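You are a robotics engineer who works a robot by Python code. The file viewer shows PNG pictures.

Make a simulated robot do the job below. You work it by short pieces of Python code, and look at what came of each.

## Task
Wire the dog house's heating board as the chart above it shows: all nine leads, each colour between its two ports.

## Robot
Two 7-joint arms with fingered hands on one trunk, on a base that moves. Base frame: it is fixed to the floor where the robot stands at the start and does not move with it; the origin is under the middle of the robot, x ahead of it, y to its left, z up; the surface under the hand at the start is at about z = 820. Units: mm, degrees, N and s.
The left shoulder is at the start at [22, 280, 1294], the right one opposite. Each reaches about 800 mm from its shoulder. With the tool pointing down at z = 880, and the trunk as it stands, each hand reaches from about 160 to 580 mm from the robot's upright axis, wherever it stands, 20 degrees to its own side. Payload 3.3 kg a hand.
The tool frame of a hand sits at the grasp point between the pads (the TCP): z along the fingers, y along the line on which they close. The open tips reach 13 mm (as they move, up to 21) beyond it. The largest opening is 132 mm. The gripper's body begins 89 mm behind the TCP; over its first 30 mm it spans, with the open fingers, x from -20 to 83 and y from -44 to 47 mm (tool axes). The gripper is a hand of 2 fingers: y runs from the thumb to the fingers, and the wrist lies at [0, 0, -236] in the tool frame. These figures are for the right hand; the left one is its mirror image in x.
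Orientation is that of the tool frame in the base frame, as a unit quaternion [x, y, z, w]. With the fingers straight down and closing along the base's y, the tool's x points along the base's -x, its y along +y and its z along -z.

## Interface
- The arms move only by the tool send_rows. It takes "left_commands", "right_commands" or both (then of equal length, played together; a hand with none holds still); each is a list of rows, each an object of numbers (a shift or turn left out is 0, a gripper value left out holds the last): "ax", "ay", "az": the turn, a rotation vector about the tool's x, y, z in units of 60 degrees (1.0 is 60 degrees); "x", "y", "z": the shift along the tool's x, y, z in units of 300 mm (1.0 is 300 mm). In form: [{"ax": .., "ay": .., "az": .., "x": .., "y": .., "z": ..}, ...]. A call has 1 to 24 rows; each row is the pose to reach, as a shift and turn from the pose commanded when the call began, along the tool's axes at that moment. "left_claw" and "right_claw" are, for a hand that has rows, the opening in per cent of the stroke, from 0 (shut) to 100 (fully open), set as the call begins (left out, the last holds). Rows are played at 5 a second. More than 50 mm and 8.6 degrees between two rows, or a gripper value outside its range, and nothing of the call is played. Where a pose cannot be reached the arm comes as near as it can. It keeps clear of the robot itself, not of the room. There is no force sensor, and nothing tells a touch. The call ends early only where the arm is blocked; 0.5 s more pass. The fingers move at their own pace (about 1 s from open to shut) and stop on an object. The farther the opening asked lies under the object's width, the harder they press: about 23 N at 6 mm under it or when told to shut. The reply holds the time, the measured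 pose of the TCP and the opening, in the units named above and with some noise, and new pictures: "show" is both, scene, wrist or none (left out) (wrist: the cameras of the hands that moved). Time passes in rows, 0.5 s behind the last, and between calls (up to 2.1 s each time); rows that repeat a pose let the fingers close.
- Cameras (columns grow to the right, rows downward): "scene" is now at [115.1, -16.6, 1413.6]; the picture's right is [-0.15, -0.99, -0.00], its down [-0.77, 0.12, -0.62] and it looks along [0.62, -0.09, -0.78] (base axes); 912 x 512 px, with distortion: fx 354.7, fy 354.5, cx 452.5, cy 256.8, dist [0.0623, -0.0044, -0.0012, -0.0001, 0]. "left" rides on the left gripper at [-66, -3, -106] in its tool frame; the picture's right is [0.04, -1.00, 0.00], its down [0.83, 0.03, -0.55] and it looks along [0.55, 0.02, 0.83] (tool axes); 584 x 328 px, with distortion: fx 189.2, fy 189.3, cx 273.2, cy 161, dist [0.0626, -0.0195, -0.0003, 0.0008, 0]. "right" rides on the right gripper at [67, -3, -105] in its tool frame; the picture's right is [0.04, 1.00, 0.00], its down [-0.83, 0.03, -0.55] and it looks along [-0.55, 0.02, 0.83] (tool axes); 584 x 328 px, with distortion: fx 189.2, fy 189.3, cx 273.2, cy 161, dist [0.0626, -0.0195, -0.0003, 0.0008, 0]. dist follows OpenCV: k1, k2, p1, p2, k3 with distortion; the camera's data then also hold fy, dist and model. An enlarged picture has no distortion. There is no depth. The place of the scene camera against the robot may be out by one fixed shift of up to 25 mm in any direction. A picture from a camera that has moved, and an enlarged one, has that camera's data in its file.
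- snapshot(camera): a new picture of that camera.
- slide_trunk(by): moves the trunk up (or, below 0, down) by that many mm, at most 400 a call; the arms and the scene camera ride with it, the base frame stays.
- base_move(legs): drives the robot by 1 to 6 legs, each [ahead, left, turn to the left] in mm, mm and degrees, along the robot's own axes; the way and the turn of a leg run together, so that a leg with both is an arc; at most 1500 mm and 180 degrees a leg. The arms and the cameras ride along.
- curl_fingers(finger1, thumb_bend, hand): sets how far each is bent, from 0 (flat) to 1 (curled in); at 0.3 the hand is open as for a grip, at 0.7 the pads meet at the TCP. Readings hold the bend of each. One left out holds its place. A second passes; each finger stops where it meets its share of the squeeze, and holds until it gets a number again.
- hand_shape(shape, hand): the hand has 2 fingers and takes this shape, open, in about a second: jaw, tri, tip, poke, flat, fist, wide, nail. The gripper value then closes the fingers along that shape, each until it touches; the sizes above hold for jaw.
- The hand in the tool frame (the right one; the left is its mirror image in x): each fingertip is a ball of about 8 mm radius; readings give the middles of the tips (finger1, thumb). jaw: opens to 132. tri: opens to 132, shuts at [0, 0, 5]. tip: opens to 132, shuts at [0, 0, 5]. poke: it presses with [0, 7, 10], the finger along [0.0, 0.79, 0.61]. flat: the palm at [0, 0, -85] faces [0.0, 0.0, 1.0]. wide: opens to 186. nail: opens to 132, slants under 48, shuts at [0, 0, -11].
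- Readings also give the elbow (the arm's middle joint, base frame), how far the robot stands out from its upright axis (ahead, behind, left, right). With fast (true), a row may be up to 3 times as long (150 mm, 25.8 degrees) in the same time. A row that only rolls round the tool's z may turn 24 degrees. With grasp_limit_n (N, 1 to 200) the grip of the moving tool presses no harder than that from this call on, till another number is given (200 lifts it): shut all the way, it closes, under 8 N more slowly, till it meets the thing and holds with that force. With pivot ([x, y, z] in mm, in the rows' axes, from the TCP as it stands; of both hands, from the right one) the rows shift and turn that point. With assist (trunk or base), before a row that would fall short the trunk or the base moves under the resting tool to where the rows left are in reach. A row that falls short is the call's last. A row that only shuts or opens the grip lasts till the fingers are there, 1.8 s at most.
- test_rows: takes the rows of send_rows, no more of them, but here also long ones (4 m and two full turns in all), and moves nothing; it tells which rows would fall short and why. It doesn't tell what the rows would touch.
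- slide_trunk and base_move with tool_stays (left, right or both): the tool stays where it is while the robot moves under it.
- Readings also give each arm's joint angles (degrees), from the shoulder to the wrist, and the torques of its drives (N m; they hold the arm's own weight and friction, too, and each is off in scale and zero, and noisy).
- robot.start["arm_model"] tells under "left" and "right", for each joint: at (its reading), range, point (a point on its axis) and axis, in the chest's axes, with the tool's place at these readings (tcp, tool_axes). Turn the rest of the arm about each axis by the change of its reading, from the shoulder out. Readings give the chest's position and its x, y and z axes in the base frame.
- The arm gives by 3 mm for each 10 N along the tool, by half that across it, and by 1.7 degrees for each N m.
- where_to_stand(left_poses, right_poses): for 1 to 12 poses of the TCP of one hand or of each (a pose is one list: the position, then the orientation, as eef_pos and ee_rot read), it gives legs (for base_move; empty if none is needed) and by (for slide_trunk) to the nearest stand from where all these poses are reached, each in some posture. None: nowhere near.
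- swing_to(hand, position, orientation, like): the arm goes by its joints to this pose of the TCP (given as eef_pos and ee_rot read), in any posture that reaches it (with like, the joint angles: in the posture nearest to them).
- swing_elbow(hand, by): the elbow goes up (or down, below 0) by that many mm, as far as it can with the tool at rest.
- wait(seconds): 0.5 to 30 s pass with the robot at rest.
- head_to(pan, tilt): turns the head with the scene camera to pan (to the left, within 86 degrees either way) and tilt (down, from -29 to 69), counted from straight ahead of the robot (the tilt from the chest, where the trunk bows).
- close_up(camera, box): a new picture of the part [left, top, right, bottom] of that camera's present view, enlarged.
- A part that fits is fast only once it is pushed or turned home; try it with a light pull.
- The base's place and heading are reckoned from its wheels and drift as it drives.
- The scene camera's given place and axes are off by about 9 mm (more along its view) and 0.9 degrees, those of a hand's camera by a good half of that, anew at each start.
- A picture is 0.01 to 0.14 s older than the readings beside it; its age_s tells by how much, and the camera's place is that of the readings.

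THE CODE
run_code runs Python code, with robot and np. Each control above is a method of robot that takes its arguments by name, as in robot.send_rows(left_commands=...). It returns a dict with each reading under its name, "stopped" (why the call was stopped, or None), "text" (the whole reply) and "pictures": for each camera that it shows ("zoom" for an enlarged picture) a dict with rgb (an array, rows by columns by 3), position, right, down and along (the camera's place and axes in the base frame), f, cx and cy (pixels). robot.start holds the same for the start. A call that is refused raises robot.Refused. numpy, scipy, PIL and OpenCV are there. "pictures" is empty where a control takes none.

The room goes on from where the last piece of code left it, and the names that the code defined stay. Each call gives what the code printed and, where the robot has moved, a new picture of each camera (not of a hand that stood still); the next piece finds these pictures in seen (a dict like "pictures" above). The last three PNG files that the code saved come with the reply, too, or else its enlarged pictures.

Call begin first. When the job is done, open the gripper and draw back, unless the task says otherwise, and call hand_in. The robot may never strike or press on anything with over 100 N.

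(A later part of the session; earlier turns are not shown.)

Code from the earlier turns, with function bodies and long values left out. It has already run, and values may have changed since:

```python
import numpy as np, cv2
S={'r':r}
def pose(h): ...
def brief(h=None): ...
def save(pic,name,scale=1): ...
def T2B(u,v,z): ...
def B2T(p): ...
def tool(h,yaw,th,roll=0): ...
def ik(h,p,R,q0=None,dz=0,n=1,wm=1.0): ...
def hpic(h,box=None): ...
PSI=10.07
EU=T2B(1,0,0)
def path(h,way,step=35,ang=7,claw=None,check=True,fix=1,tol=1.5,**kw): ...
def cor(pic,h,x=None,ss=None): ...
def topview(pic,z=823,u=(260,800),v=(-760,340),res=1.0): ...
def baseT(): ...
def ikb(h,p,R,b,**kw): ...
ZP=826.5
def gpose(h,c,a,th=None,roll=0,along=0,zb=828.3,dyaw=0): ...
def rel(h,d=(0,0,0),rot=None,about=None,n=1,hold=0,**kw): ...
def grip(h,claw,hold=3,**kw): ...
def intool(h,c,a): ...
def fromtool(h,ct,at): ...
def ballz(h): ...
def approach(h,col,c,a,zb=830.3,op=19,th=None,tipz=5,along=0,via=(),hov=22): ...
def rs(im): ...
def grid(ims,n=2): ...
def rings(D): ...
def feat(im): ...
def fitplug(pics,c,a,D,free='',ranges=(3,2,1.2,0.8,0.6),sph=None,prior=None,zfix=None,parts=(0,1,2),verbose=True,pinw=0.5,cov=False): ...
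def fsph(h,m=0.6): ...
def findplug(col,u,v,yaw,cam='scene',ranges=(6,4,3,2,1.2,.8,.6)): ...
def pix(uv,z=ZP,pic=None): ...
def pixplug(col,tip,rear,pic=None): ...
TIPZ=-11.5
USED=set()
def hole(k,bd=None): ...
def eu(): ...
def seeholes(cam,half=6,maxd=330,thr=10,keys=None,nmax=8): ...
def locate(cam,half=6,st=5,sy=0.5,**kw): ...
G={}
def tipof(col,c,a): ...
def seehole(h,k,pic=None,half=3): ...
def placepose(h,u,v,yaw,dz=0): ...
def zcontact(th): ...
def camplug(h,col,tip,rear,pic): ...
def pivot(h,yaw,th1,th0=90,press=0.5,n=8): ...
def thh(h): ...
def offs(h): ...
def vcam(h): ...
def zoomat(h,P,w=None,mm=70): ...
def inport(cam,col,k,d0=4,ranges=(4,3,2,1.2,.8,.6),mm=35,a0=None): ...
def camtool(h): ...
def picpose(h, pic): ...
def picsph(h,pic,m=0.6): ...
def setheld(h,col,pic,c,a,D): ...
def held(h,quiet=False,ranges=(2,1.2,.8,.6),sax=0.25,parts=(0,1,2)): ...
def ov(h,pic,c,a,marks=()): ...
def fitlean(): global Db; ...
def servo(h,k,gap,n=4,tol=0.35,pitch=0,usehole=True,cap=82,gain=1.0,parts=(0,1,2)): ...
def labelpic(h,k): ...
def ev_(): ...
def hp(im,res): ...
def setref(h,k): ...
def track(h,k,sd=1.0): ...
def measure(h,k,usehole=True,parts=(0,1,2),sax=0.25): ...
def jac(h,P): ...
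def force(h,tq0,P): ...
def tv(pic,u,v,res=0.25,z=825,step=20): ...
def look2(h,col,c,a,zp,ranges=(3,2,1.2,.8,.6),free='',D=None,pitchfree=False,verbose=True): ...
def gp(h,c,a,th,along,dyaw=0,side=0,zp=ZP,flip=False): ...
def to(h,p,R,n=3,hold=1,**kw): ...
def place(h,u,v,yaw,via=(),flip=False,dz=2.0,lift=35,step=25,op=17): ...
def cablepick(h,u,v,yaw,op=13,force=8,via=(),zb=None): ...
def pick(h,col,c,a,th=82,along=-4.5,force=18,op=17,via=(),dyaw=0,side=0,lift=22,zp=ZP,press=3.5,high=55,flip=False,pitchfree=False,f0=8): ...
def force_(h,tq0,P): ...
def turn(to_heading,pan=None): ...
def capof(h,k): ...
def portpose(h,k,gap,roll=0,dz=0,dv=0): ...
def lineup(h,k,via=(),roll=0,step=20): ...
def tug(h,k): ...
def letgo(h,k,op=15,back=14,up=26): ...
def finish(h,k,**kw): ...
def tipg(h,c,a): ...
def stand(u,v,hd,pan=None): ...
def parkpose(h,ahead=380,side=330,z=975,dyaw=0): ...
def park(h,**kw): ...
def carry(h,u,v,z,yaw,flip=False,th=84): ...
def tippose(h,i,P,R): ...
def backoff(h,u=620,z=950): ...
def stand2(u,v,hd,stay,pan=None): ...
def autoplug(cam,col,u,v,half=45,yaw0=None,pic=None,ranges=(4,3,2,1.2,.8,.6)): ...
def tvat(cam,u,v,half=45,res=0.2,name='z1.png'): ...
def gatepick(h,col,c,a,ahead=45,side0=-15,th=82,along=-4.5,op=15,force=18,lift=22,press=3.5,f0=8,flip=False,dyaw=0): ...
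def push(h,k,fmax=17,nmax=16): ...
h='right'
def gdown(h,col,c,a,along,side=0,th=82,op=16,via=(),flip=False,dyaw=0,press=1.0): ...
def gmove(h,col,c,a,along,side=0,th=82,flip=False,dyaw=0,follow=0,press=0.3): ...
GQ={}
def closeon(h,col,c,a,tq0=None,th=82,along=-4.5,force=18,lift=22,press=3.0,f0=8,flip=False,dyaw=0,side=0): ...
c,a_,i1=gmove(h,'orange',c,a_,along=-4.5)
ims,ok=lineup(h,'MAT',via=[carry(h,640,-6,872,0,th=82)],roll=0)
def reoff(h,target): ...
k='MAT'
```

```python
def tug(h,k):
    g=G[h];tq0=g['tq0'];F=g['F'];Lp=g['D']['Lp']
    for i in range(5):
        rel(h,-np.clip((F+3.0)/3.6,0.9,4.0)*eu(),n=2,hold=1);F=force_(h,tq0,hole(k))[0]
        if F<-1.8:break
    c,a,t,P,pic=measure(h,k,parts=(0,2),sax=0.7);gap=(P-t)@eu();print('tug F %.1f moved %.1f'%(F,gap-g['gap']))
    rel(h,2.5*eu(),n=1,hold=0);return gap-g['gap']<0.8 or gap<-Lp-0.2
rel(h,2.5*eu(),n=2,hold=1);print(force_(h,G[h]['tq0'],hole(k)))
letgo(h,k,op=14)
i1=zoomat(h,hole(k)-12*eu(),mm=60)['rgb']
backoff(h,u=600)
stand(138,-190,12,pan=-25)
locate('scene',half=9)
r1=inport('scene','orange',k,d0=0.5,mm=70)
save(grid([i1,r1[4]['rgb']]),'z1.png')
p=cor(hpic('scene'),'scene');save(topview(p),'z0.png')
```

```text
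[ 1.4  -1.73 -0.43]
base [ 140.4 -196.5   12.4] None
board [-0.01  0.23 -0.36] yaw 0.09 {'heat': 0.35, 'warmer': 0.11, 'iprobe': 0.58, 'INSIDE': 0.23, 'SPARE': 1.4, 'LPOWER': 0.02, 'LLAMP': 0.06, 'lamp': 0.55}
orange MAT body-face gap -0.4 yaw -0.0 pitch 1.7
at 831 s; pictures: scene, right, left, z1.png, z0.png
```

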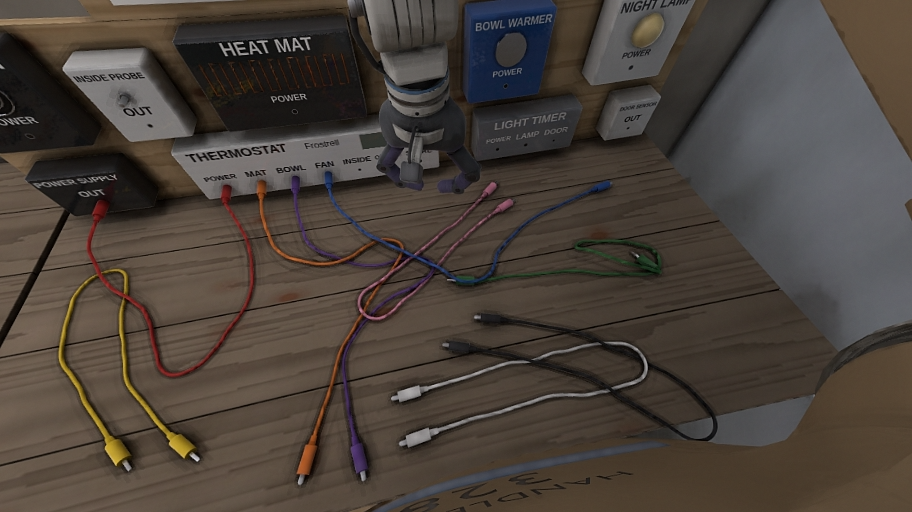

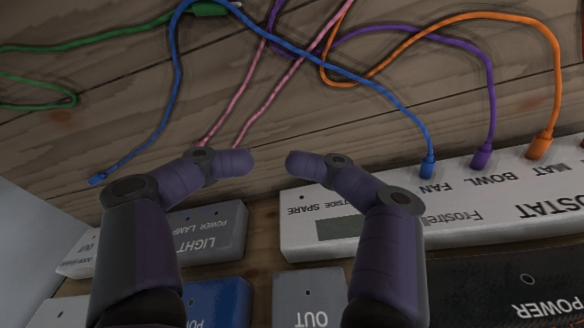

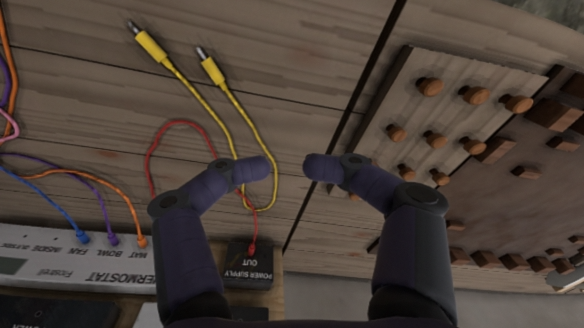

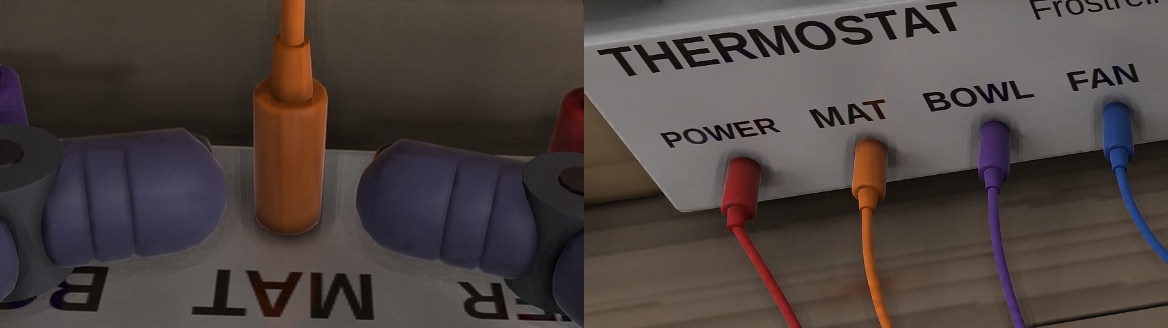

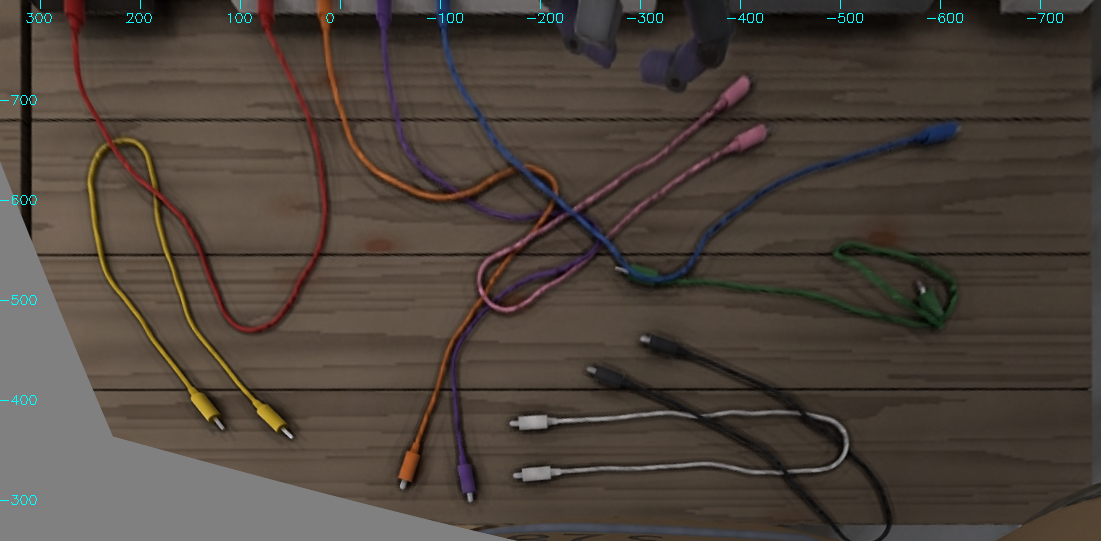

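```python
c,a_,im=findplug('blue',668,-603,-75)
p,R=gp(h,c,a_,82,-4.5)
for b in [(140,-196,12),(140,-200,20),(140,-200,0)]:
    o=ikb(h,p,R,b,n=1);print(b,o[0],o[1],o[2].round(0),o[3].round(0))
for hh,bs in [('right',[(140,-65,40),(140,-65,50),(140,-90,50),(140,-100,60)]),('left',[(140,-80,-15),(140,-80,-5),(140,-130,-15)])]:
  for roll in ([0,20] if hh=='right' else [0]):
    R=tool(hh,PSI,82,roll);p=T2B(748,214,985)-TIPZ*R.apply([0,0,1])
    for b in bs:
        o=ikb(hh,p,R,b,n=2);print(hh,roll,b,o[0],o[1],o[2].round(0),o[3].round(0))
```

```text
fit c [ 663.28 -595.09  826.5 ] yaw -77.0 pitch 0.1 {} n 180 inl 0.99
(140, -196, 12) 0.0 14.0 [  96.   48. -119.   68.  -70.    5.  110.] [ 473. -608. 1190.]
(140, -200, 20) 0.0 12.0 [  98.   64. -118.   81.  -72.   -1.  114.] [ 485. -633. 1191.]
(140, -200, 0) 0.0 15.0 [  90.   17. -125.   32.  -69.   21.   97.] [ 451. -537. 1164.]
right 0 (140, -65, 40) 62.2 0.0 [ 107.  -10. -147.   27.  -59.   48.   89.] [ 509.  -27. 1237.]
right 0 (140, -65, 50) 30.8 0.0 [ 107.   -0. -147.   28.  -67.   48.   84.] [ 537.   10. 1243.]
right 0 (140, -90, 50) 11.9 10.0 [ 88.  -2.  -6.  12.   0. -92. -37.] [ 544.  -13. 1197.]
right 0 (140, -100, 60) 19.0 0.0 [ 108.    8. -147.   28.  -71.   47.   82.] [ 554.   21. 1245.]
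right 20 (140, -65, 40) 2.0 0.0 [ 103.   -5. -147.   21.  -41.   52.   99.] [ 530.  -41. 1221.]
right 20 (140, -65, 50) 0.0 20.0 [ 108.   22. -114.   49.  -64.   19.   85.] [ 605.  -65. 1254.]
right 20 (140, -90, 50) 0.0 21.0 [ 106.   12. -119.   34.  -63.   27.   82.] [ 578.  -51. 1245.]
right 20 (140, -100, 60) 0.0 19.0 [ 111.   36. -114.   62.  -65.   13.   91.] [ 638.  -78. 1259.]
left 0 (140, -80, -15) 0.0 12.0 [ 118.   33. -131.   59.  -72.   27.   39.] [ 504.  267. 1283.]
left 0 (140, -80, -5) 4.5 0.0 [ 108.    7. -147.   28.  -65.   51.   34.] [ 476.  200. 1246.]
left 0 (140, -130, -15) 0.0 10.0 [ 118.   38. -133.   55.  -74.   28.   31.] [ 499.  239. 1277.]
at 831 s; pictures: 2161_zoom.png
```

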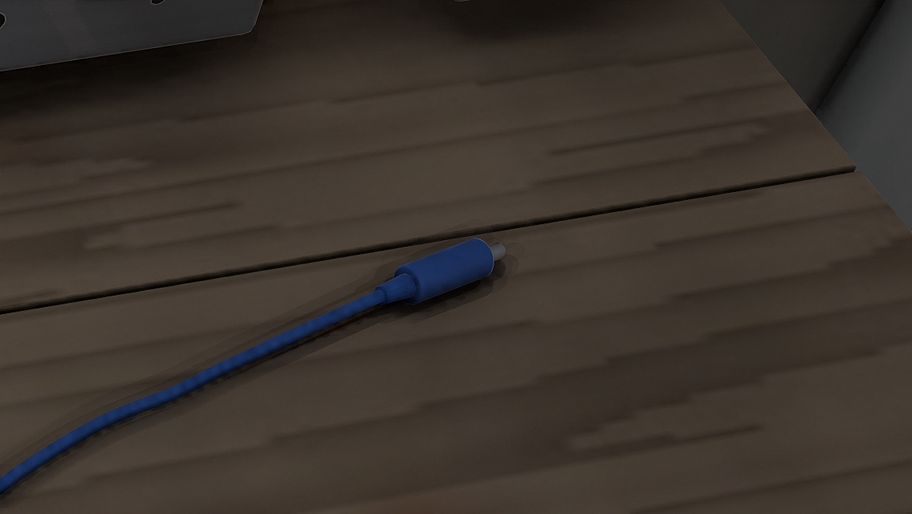

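```python
for roll in [25,32]:
    R=tool(h,PSI,82,roll);p=T2B(752,214,985)-TIPZ*R.apply([0,0,1])
    for b in [(140,-110,45),(140,-95,42),(140,-80,38)]:
        o=ikb(h,p,R,b,n=1);print(roll,b,o[0],o[1],o[2].round(0),o[3].round(0))
ims=pick(h,'blue',c,a_,via=[carry(h,610,-480,930,-40)])
save(grid(ims),'z1.png');brief(h)
```

```text
25 (140, -110, 45) 0.0 4.0 [ 103.    0. -143.   23.  -38.   47.  101.] [ 545.  -68. 1222.]
25 (140, -95, 42) 0.0 1.0 [ 103.   -2. -146.   22.  -33.   50.  104.] [ 539.  -66. 1218.]
25 (140, -80, 38) 5.0 0.0 [ 101.   -6. -147.   18.  -32.   52.  104.] [ 527.  -64. 1209.]
32 (140, -110, 45) 0.0 29.0 [ 100.   11. -108.   31.  -54.   22.   79.] [ 575.  -98. 1223.]
32 (140, -95, 42) 0.0 27.0 [ 101.    7. -113.   29.  -52.   26.   80.] [ 564.  -93. 1222.]
32 (140, -80, 38) 0.0 23.0 [ 101.    1. -124.   26.  -43.   36.   88.] [ 547.  -86. 1220.]
fit c [ 663.3  -595.47  826.5 ] yaw -77.2 pitch 0.1 {} n 171 inl 0.98
down: err [ 0.85 -0.71  0.21] F [ 0.53  1.53 -7.48]
fit c [ 661.99 -595.02  826.51] yaw -77.4 pitch 0.2 {'R': 6.46, 'r1': 4.02, 'r2': 2.99} n 113 inl 0.94
closed: off 0.9 ax 5.2 w 11.6
  held: off 1.8 ax 5.3 y 0.4 th 82.7 yawrel 0.0 w 7.8
right pos [754.9, -466.6, 839.6] rot [0.551, 0.831, -0.039, 0.058] w 7.8 J [102.9, 49.5, -125.3, 74.2, -69.2, 6.8, 114.6] elb [575.7, -528.4, 1215.7]
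t 840.2 stopped None chest [179.9, -162.9, 1191.2] xyh [172.6, -168.8, 22.5]
at 840 s; pictures: scene, right, z1.png
```

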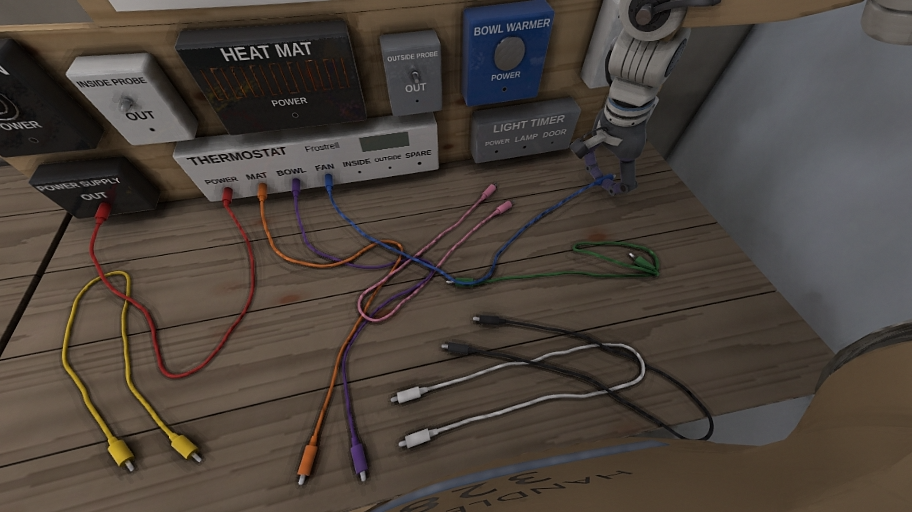

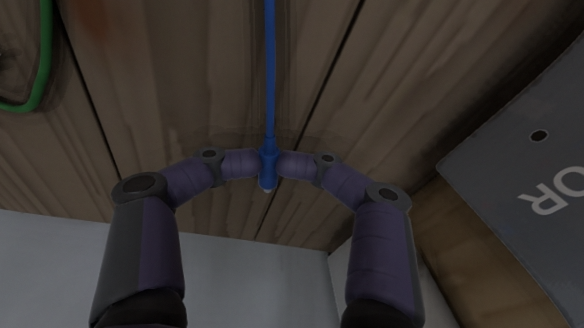

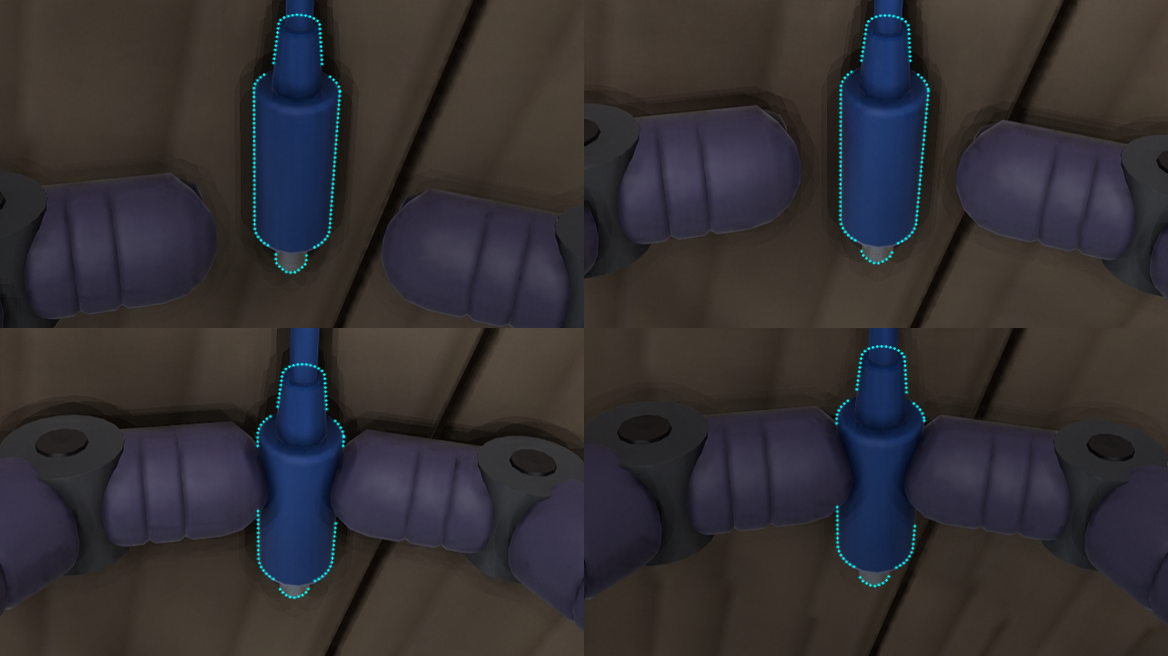

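```python
path(h,[carry(h,600,-560,940,-70),carry(h,490,-460,1030,-60),carry(h,440,-300,1050,-35)],step=28,ang=7,fix=0)
c,a,pic=held(h)
```

```text
held: off 2.8 ax 5.5 y 0.9 th 83.6 yawrel -0.1 w 7.2
at 845 s; pictures: scene, right, 2177_zoom.png
```

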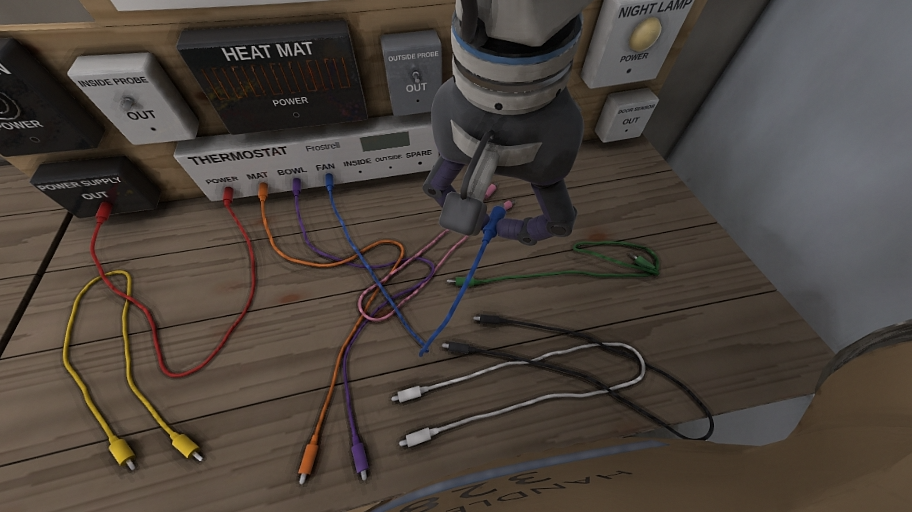

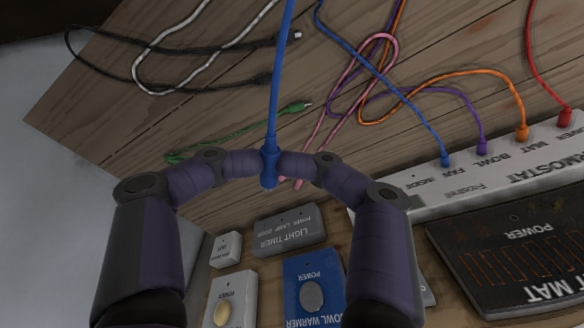

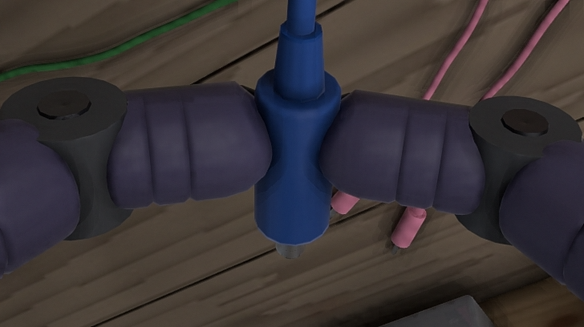

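```python
stand(136,-150,43,pan=-18)
stand(136,-98,baseT()[2])
locate('scene',half=9)
path(h,[(T2B(540,100,1030),tool(h,PSI,82,20))],step=25,ang=6,fix=0)
c,a,pic=held(h)
print(capof(h,'vent'))
```

```text
base [ 132.3 -149.9   42.7] None
base [137.3 -98.2  42.7] None
board [-1.27 -4.93  0.15] yaw -0.31 {'oprobe': 0.29, 'vent': 0.15, 'INSIDE': 0.21, 'OUTSIDE': 0.07, 'SPARE': 0.29, 'LPOWER': 0.1, 'LLAMP': 0.18}
  held: off 3.3 ax 5.4 y 1.1 th 85.9 yawrel 0.2 w 6.7
84.43324196516102
at 851 s; pictures: scene, right, left, 2190_zoom.png, 2191_zoom.png, 2194_zoom.png
```

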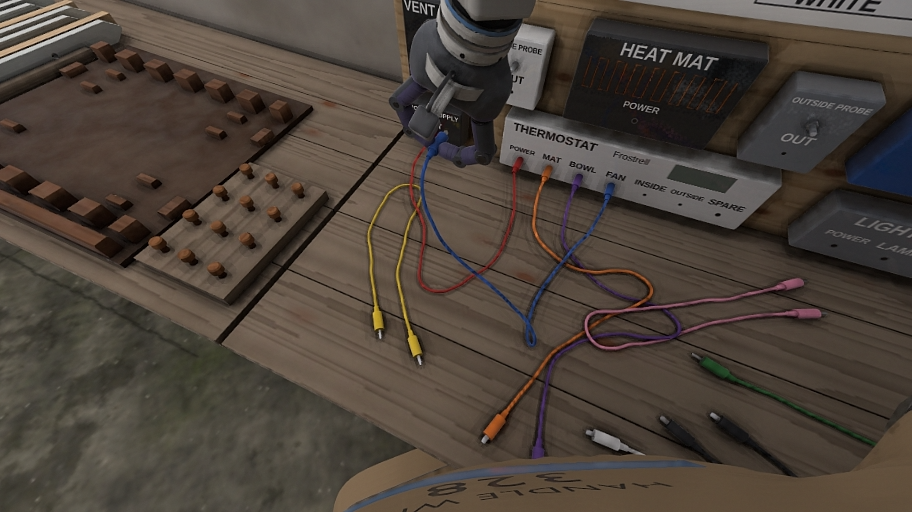

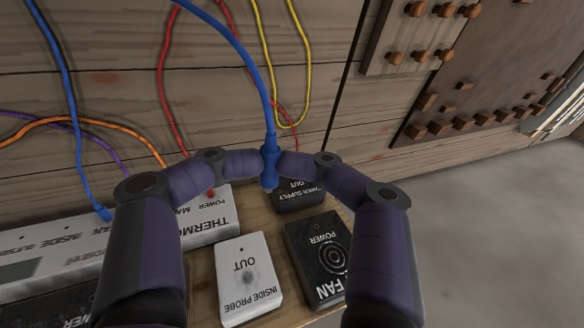

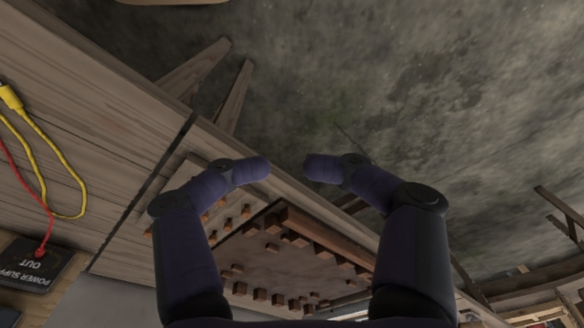

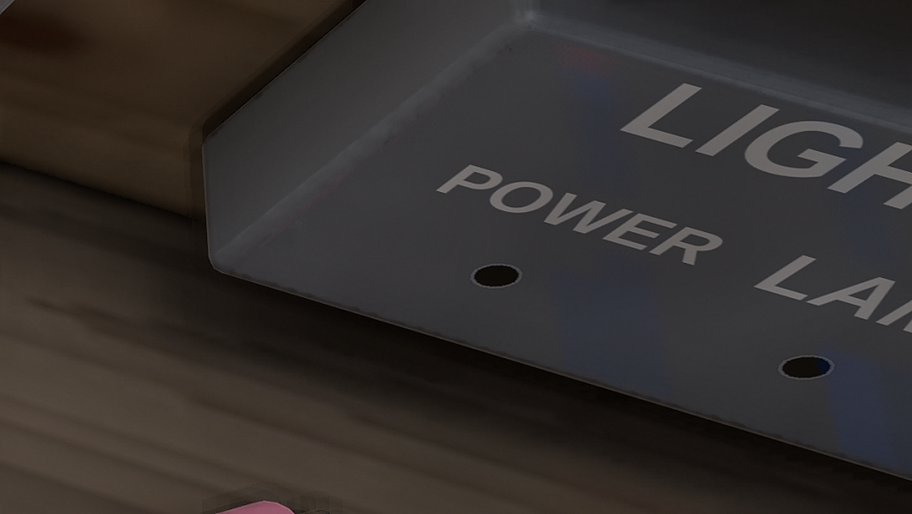

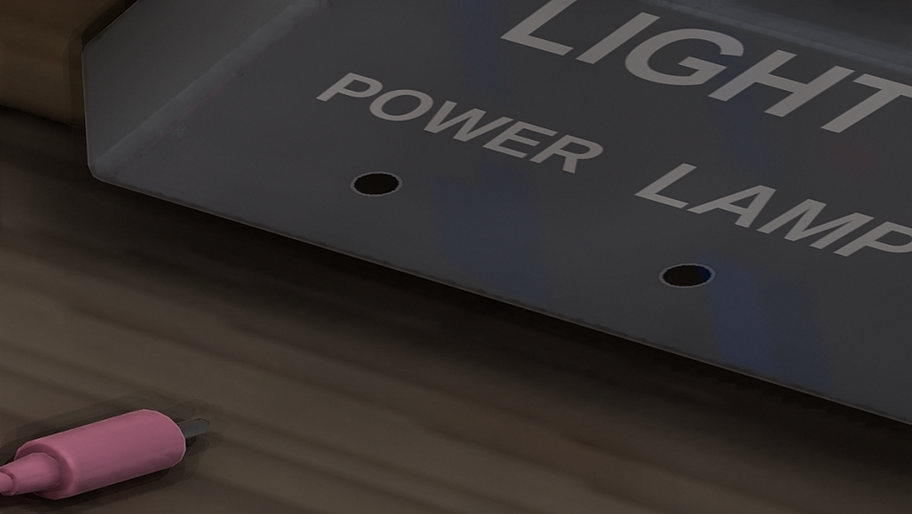

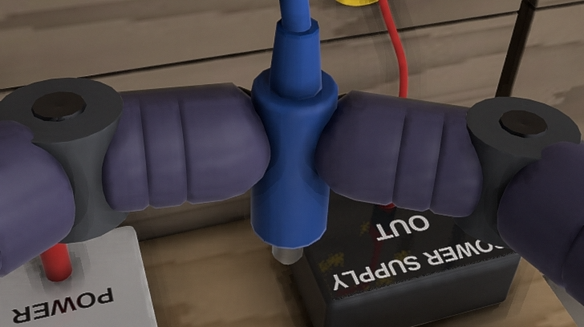

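```python
ims,ok=lineup(h,'vent',via=[(T2B(640,195,995),tool(h,PSI,83,30))],roll=33,step=30)
save(grid(ims),'z1.png');print(ok)
```

```text
held: off 3.7 ax 5.4 y 1.1 th 85.9 yawrel 0.2 w 6.6
board [-1.45 -4.31  0.25] yaw -0.30 {'vent': 0.0}
  gap 32.7 dv 0.86 dz -1.34 | yaw -0.3 pitch 1.7 | hole | off 3.7 ax 5.4 th 86.0 hand 56.1 w 6.6 | tq [20.28, -0.51, 3.79, -3.15, 0.98, -0.3]
  gap 15.5 dv 0.69 dz 0.81 | yaw -0.3 pitch 1.8 | hole | off 3.5 ax 5.3 th 86.2 hand 56.1 w 6.6 | tq [20.64, -0.6, 3.56, -3.26, 1.09, -0.29]
board [-1.44 -3.65  1.88] yaw -0.30 {'vent': 0.0}
  gap 15.6 dv 0.67 dz 0.77 | yaw -0.2 pitch 1.8 | trk 1.00 [ 0.  0. -0.] | off 3.5 ax 5.3 th 86.2 hand 56.1 w 6.6 | tq [20.64, -0.6, 3.56, -3.26, 1.09, -0.29]
  gap 2.6 dv -0.03 dz 1.52 | yaw -0.6 pitch 2.5 | trk 0.96 [ 1.1  0.1 -1.4] | off 3.5 ax 5.3 th 86.9 hand 56.1 w 6.6 | tq [20.98, -0.35, 3.52, -3.6, 1.05, -0.28]
  gap 2.5 dv -0.39 dz -0.00 | yaw -0.5 pitch 2.2 | trk 0.98 [-0.4  0.8 -0.4] | off 3.4 ax 5.3 th 86.6 hand 56.1 w 6.6 | tq [21.26, -0.79, 3.33, -3.85, 0.93, -0.1]
True
at 856 s; pictures: scene, right, z1.png
```

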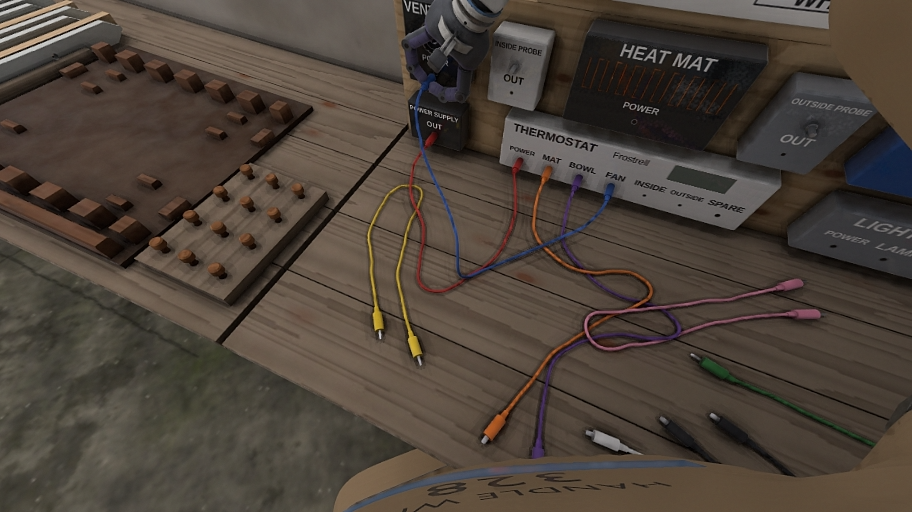

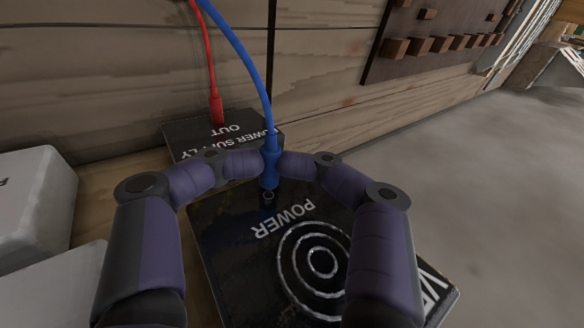

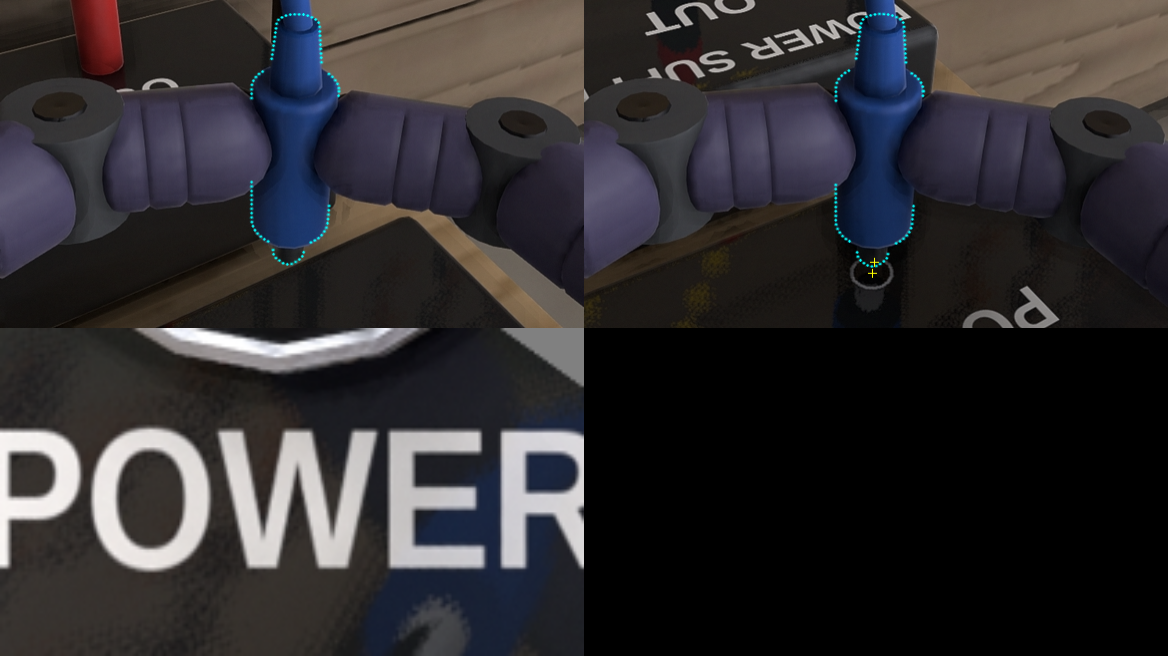

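```python
def letgo(h,k,op=15,back=14,up=26):
    grip(h,op,hold=2);USED.add(k);zt=-pose(h)[1].apply([0,0,1]);zt=zt-(zt@eu())*eu();zt/=np.linalg.norm(zt);rel(h,-back*eu()+up*zt,n=3)
finish(h,'vent')
```

```text
gap 2.5 dv -0.41 dz 0.02 | yaw -0.5 pitch 2.2 | trk 0.98 [-0. -0.  0.] | off 3.4 ax 5.3 th 86.6 hand 56.1 w 6.6 | tq [21.26, -0.79, 3.33, -3.85, 0.93, -0.1]
  gap 0.1 dv -0.47 dz 0.28 | yaw -1.4 pitch 3.4 | trk 0.96 [ 0.7 -0.5  0.8] | off 4.1 ax 5.6 th 88.2 hand 56.1 w 6.6 | tq [20.98, -0.73, 3.24, -3.51, 1.0, -0.26]
      F [ 0.74  0.92 -0.98]
  gap -1.3 dv 0.12 dz -0.95 | yaw -0.2 pitch 4.3 | trk 0.96 [-0.   0.2  0.5] | off 4.0 ax 5.5 th 88.2 hand 56.1 w 6.3 | tq [20.07, -0.36, 2.5, -4.62, 0.58, -0.37]
      F [ 2.07  0.57 -2.21]
  gap -2.7 dv 0.20 dz -1.01 | yaw -0.6 pitch 4.0 | trk 0.94 [ 1.  -0.4 -0.5] | off 4.3 ax 5.4 th 88.2 hand 56.3 w 6.2 | tq [21.2, 0.27, 2.41, -5.92, 0.72, -0.99]
      F [ 4.43  1.04 -1.08]
  gap -4.1 dv 0.18 dz -0.97 | yaw 0.0 pitch 2.4 | trk 0.94 [-1.   0.8 -1. ] | off 4.1 ax 5.2 th 86.6 hand 56.3 w 6.2 | tq [21.75, 0.99, 2.03, -7.48, 0.75, -1.64]
      F [ 7.22  1.6  -0.8 ]
  gap -4.5 dv 0.12 dz -0.92 | yaw 0.1 pitch 1.8 | trk 0.94 [-0.1 -0.   0. ] | off 4.1 ax 5.1 th 86.1 hand 56.2 w 6.3 | tq [21.98, 1.36, 1.68, -7.82, 0.67, -1.95]
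      F [ 8.57  1.81 -1.07]
  gap -5.7 dv 0.04 dz -0.89 | yaw -0.6 pitch 2.4 | trk 0.94 [-0.2  0.2  1.3] | off 4.4 ax 4.9 th 87.1 hand 56.2 w 6.2 | tq [23.02, 2.39, 1.38, -9.45, 0.68, -2.91]
      F [12.39  2.6  -0.41]
  gap -8.4 dv 0.13 dz -0.89 | yaw -0.1 pitch 1.2 | trk 0.93 [0.1 0.1 0.1] | off 4.2 ax 4.7 th 85.8 hand 56.2 w 6.2 | tq [23.79, 2.52, 1.47, -8.44, 0.49, -2.74]
      F [10.89  0.77  0.83]
  gap -9.9 dv -0.47 dz -0.02 | yaw 0.8 pitch -1.0 | trk 0.92 [ 0.8  0.  -1.7] | off 4.4 ax 4.8 th 83.5 hand 56.2 w 6.2 | tq [24.31, 2.32, 1.34, -10.2, 0.94, -2.94]
      F [12.1   1.8   1.54]
  gap -9.9 dv -0.36 dz -0.15 | yaw 0.1 pitch 0.4 | trk 0.93 [-0.6 -1.3  0.4] | off 4.6 ax 4.6 th 85.1 hand 56.3 w 6.2 | tq [23.55, 3.37, 0.59, -11.22, 0.44, -3.64]
      F [15.43  1.94 -0.07]
  gap -9.5 dv -0.26 dz -0.43 | yaw 1.3 pitch 0.2 | trk 0.94 [-0.1  0.2  1.4] | off 4.1 ax 5.3 th 83.9 hand 56.1 w 6.3 | tq [20.88, -1.06, 3.11, -3.24, 0.51, 0.49]
tug F -2.4 moved 0.4
SEATED vent
at 870 s; pictures: scene, right, z1.png
```

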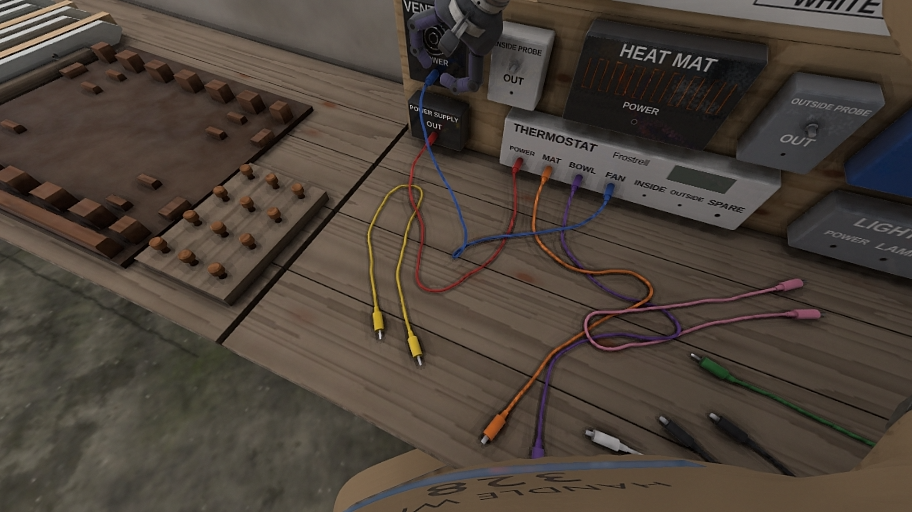

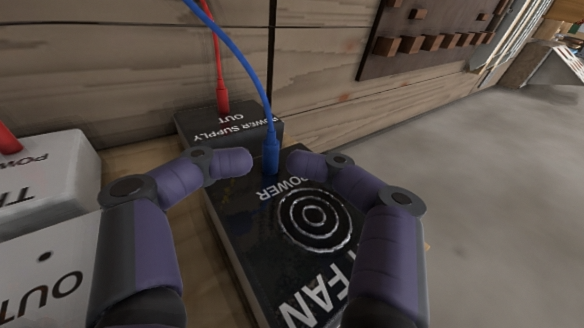

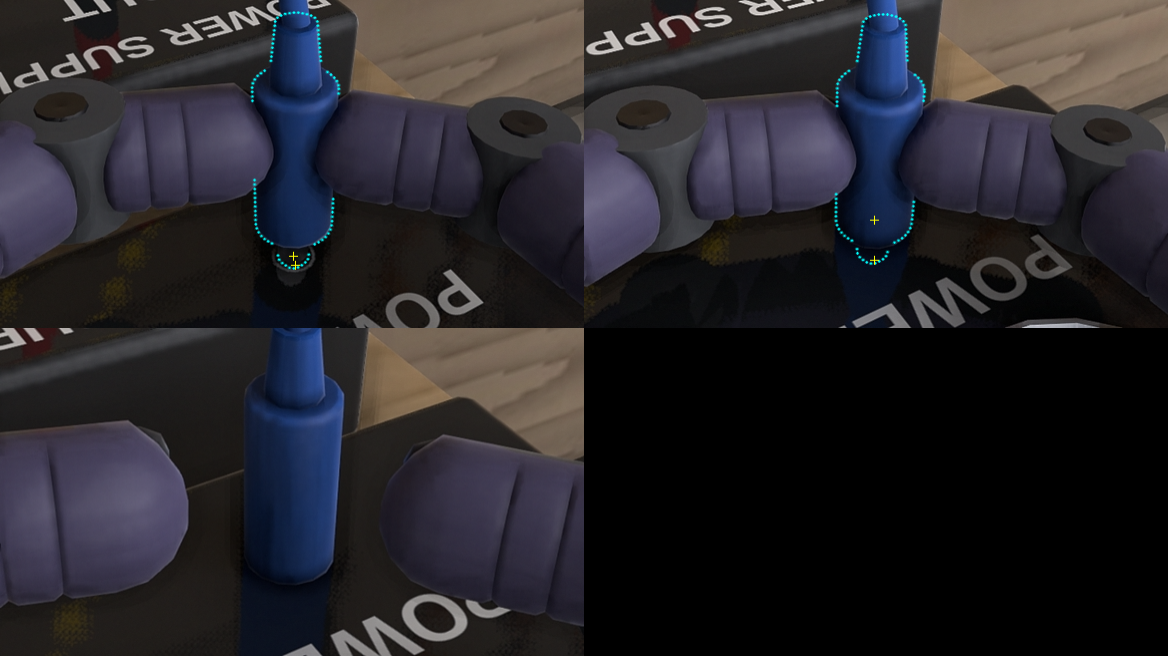

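```python
p0,R0=pose(h);path(h,[(p0-50*EU+[0,0,25],R0),(T2B(560,110,1030),tool(h,PSI+10,82,15))],fix=0)
stand(110,-100,40,pan=-25)
locate('scene',half=9)
inport('scene','blue','vent',d0=0.5,mm=40)
c,a_,im=findplug('yellow',385,65,-130)
p,R=gp(h,c,a_,82,-4.5);print(ik(h,p,R,n=3))
save(im,'z1.png')
```

```text
base [ 114.2 -101.    40. ] None
board [-0.98 -4.38 -0.01] yaw -0.28 {'heat': 0.27, 'iprobe': 0.36, 'oprobe': 0.15, 'INSIDE': 0.2, 'OUTSIDE': 0.13, 'warmer': 0.29, 'SPARE': 0.29, 'LPOWER': 0.11}
blue vent body-face gap -6.1 yaw -20.3 pitch 18.4
fit c [381.71  63.16 826.5 ] yaw -134.7 pitch 0.0 {} n 209 inl 0.98
(np.float64(0.0), np.float64(18.0), array([  97.21,   -5.26, -116.39,   88.5 ,  -63.27,   14.31,  -91.3 ]), array([ 501.13,   17.95, 1207.2 ]), np.float64(0.20928109634762387))
at 874 s; pictures: scene, right, left, z1.png
```

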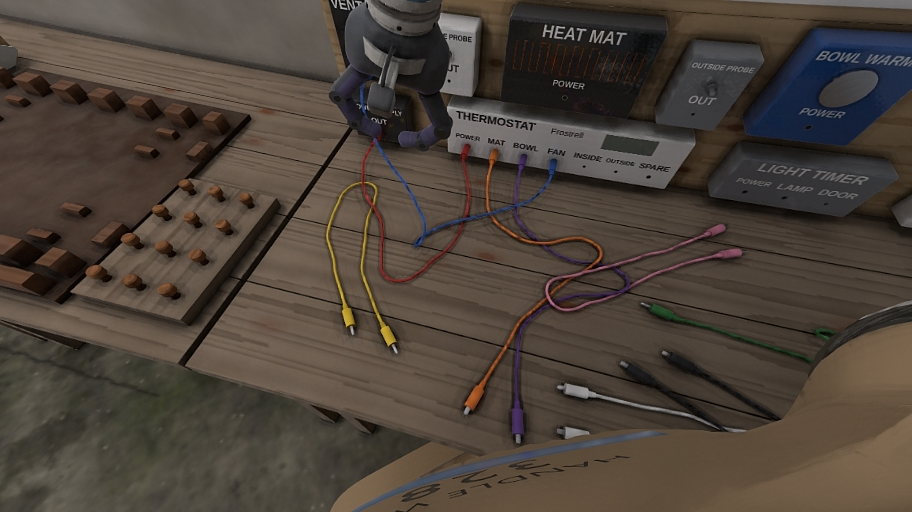

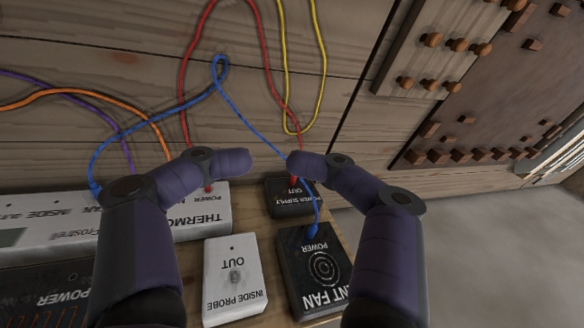

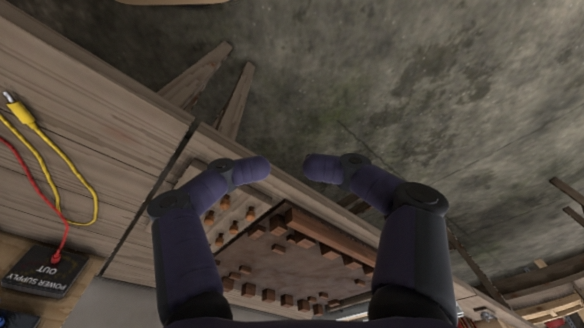

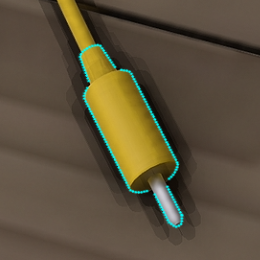

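```python
ims=pick(h,'yellow',c,a_,via=[carry(h,490,50,990,85),carry(h,430,45,940,160)])
save(grid(ims),'z1.png');brief(h)
```

```text
fit c [378.89  63.2  826.54] yaw -134.7 pitch 0.4 {} n 183 inl 0.92
down: err [ 0.37 -0.93 -0.09] F [  2.6    1.65 -10.2 ]
fit c [380.79  63.11 826.51] yaw -135.0 pitch 0.2 {'R': 6.51, 'r1': 3.94, 'r2': 3.01} n 121 inl 0.98
closed: off 0.5 ax 5.7 w 12.8
  held: off 2.7 ax 6.0 y -0.2 th 82.9 yawrel -0.6 w 8.0
right pos [367.0, 130.2, 839.3] rot [0.883, 0.464, -0.062, 0.031] w 8.0 J [106.9, -7.2, -123.1, 93.9, -53.2, 20.8, -84.3] elb [489.9, 16.1, 1251.7]
t 887.5 stopped None chest [132.2, -69.0, 1189.3] xyh [130.1, -79.5, 50.1]
at 888 s; pictures: scene, right, z1.png
```

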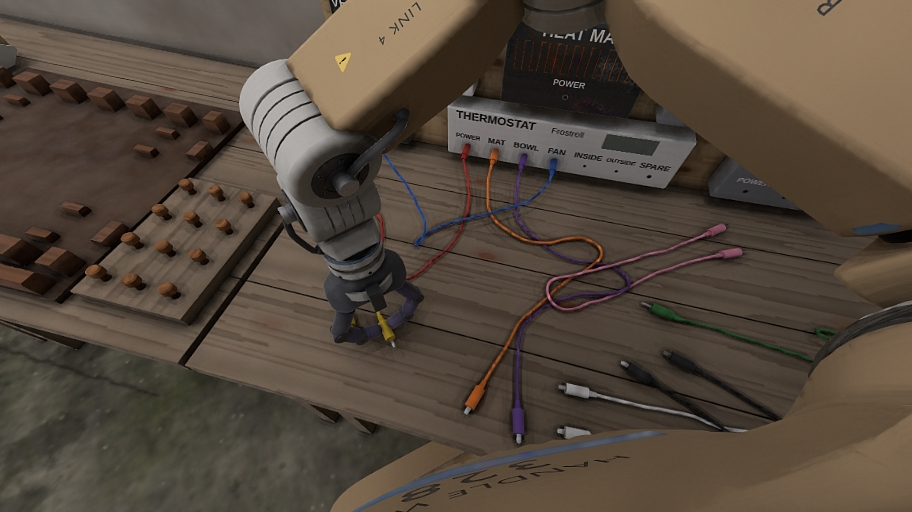

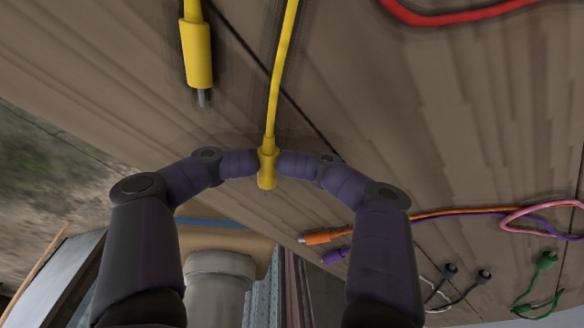

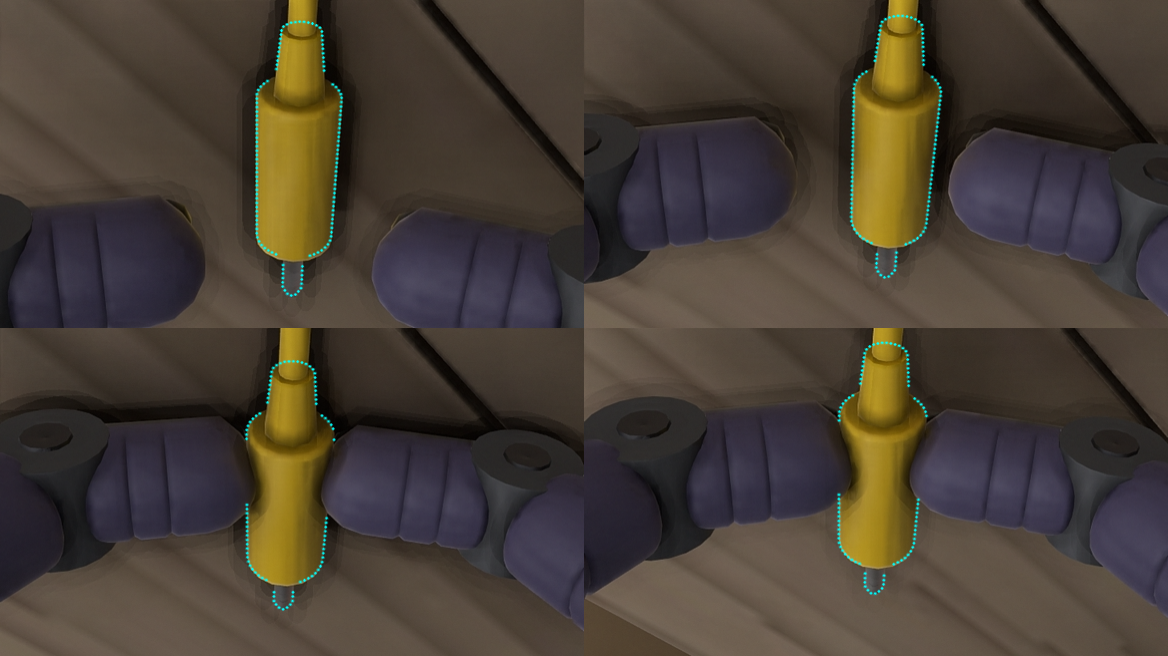

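```python
path(h,[carry(h,365,30,895,225)],step=20,fix=0)
stand(114,-125,15,pan=-5)
print(B2T(pose(h)[0]))
path(h,[carry(h,410,-130,985,165)],step=25,ang=8,fix=0)
```

```text
base [ 110.  -125.6   15.4] None
[ 395.13 -109.58  895.5 ]
at 894 s; pictures: scene, right, left
```

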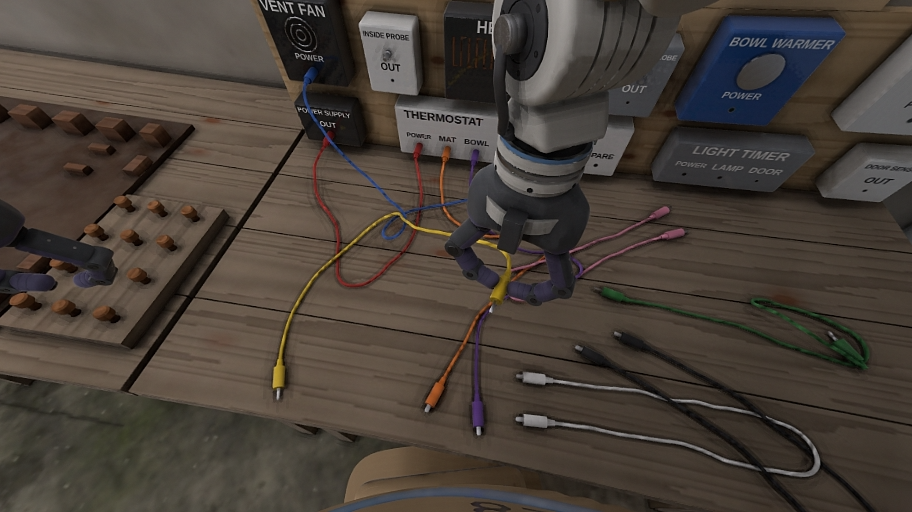

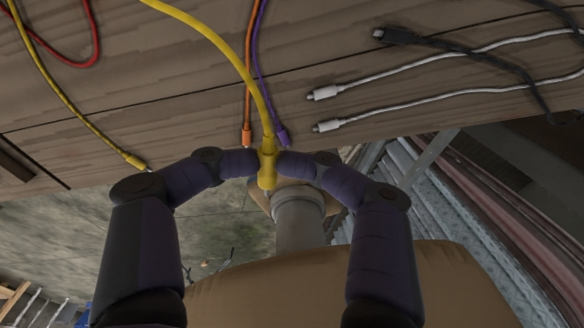

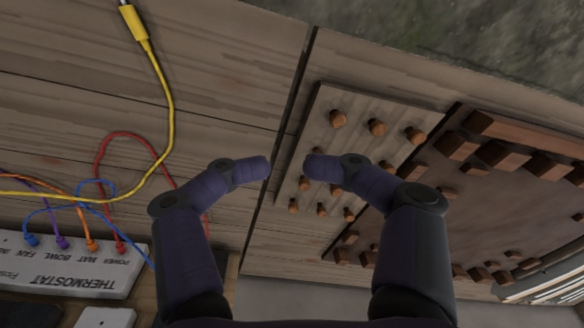

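```python
path(h,[carry(h,470,-200,985,90),carry(h,520,-230,960,20)],step=25,ang=8,fix=0)
stand(138,-125,27,pan=-30)
locate('scene',half=9)
ims,ok=lineup(h,'INSIDE',via=[carry(h,640,-168,885,0,th=82)],roll=0,step=25)
save(grid(ims),'z1.png');print(ok)
```

```text
base [ 139.  -122.8   27. ] None
board [ 0.09  0.05 -0.09] yaw 0.07 {'heat': 0.36, 'oprobe': 0.11, 'iprobe': 0.37, 'warmer': 0.12, 'SPARE': 0.19, 'LPOWER': 0.1, 'LLAMP': 0.09, 'LDOOR': 0.11}
  held: off 2.9 ax 6.0 y 0.0 th 82.6 yawrel -0.1 w 7.5
board [ 0.27 -0.4   0.92] yaw 0.07 {'INSIDE': 0.0, 'OUTSIDE': 0.0}
  gap 30.7 dv -3.13 dz -1.26 | yaw 0.3 pitch 0.2 | hole | off 2.9 ax 6.0 th 82.6 hand 82.6 w 7.5 | tq [18.12, -0.73, 3.75, -1.9, -0.03, -0.11]
  gap 15.8 dv -0.22 dz -0.77 | yaw 0.4 pitch -0.0 | hole | off 2.9 ax 5.9 th 82.6 hand 82.6 w 7.5 | tq [17.97, -1.12, 3.69, -1.63, 0.03, -0.2]
board [ 0.3   0.93 -0.02] yaw 0.07 {'INSIDE': 0.0}
  gap 15.9 dv -0.27 dz -0.76 | yaw 0.4 pitch -0.0 | trk 1.00 [-0.  0.  0.] | off 2.9 ax 5.9 th 82.6 hand 82.6 w 7.5 | tq [17.97, -1.12, 3.69, -1.63, 0.03, -0.2]
  gap 2.5 dv 0.90 dz -0.27 | yaw 0.3 pitch 0.3 | trk 0.97 [0.7 0.  0.9] | off 3.2 ax 6.1 th 82.8 hand 82.6 w 7.5 | tq [19.24, -1.44, 3.5, -2.55, -0.1, -0.02]
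  gap 2.3 dv 0.83 dz -0.45 | yaw 0.3 pitch 0.3 | trk 0.97 [-0.1  0.1 -0.2] | off 3.3 ax 6.1 th 82.8 hand 82.6 w 7.5 | tq [18.95, -1.08, 3.51, -1.92, 0.0, -0.12]
  gap 2.4 dv -0.31 dz -0.01 | yaw 0.3 pitch 0.4 | trk 0.97 [-1.   0.5  0.1] | off 3.3 ax 6.1 th 82.8 hand 82.6 w 7.5 | tq [18.33, -1.26, 3.47, -2.53, 0.12, -0.18]
True
at 907 s; pictures: scene, right, left, z1.png
```

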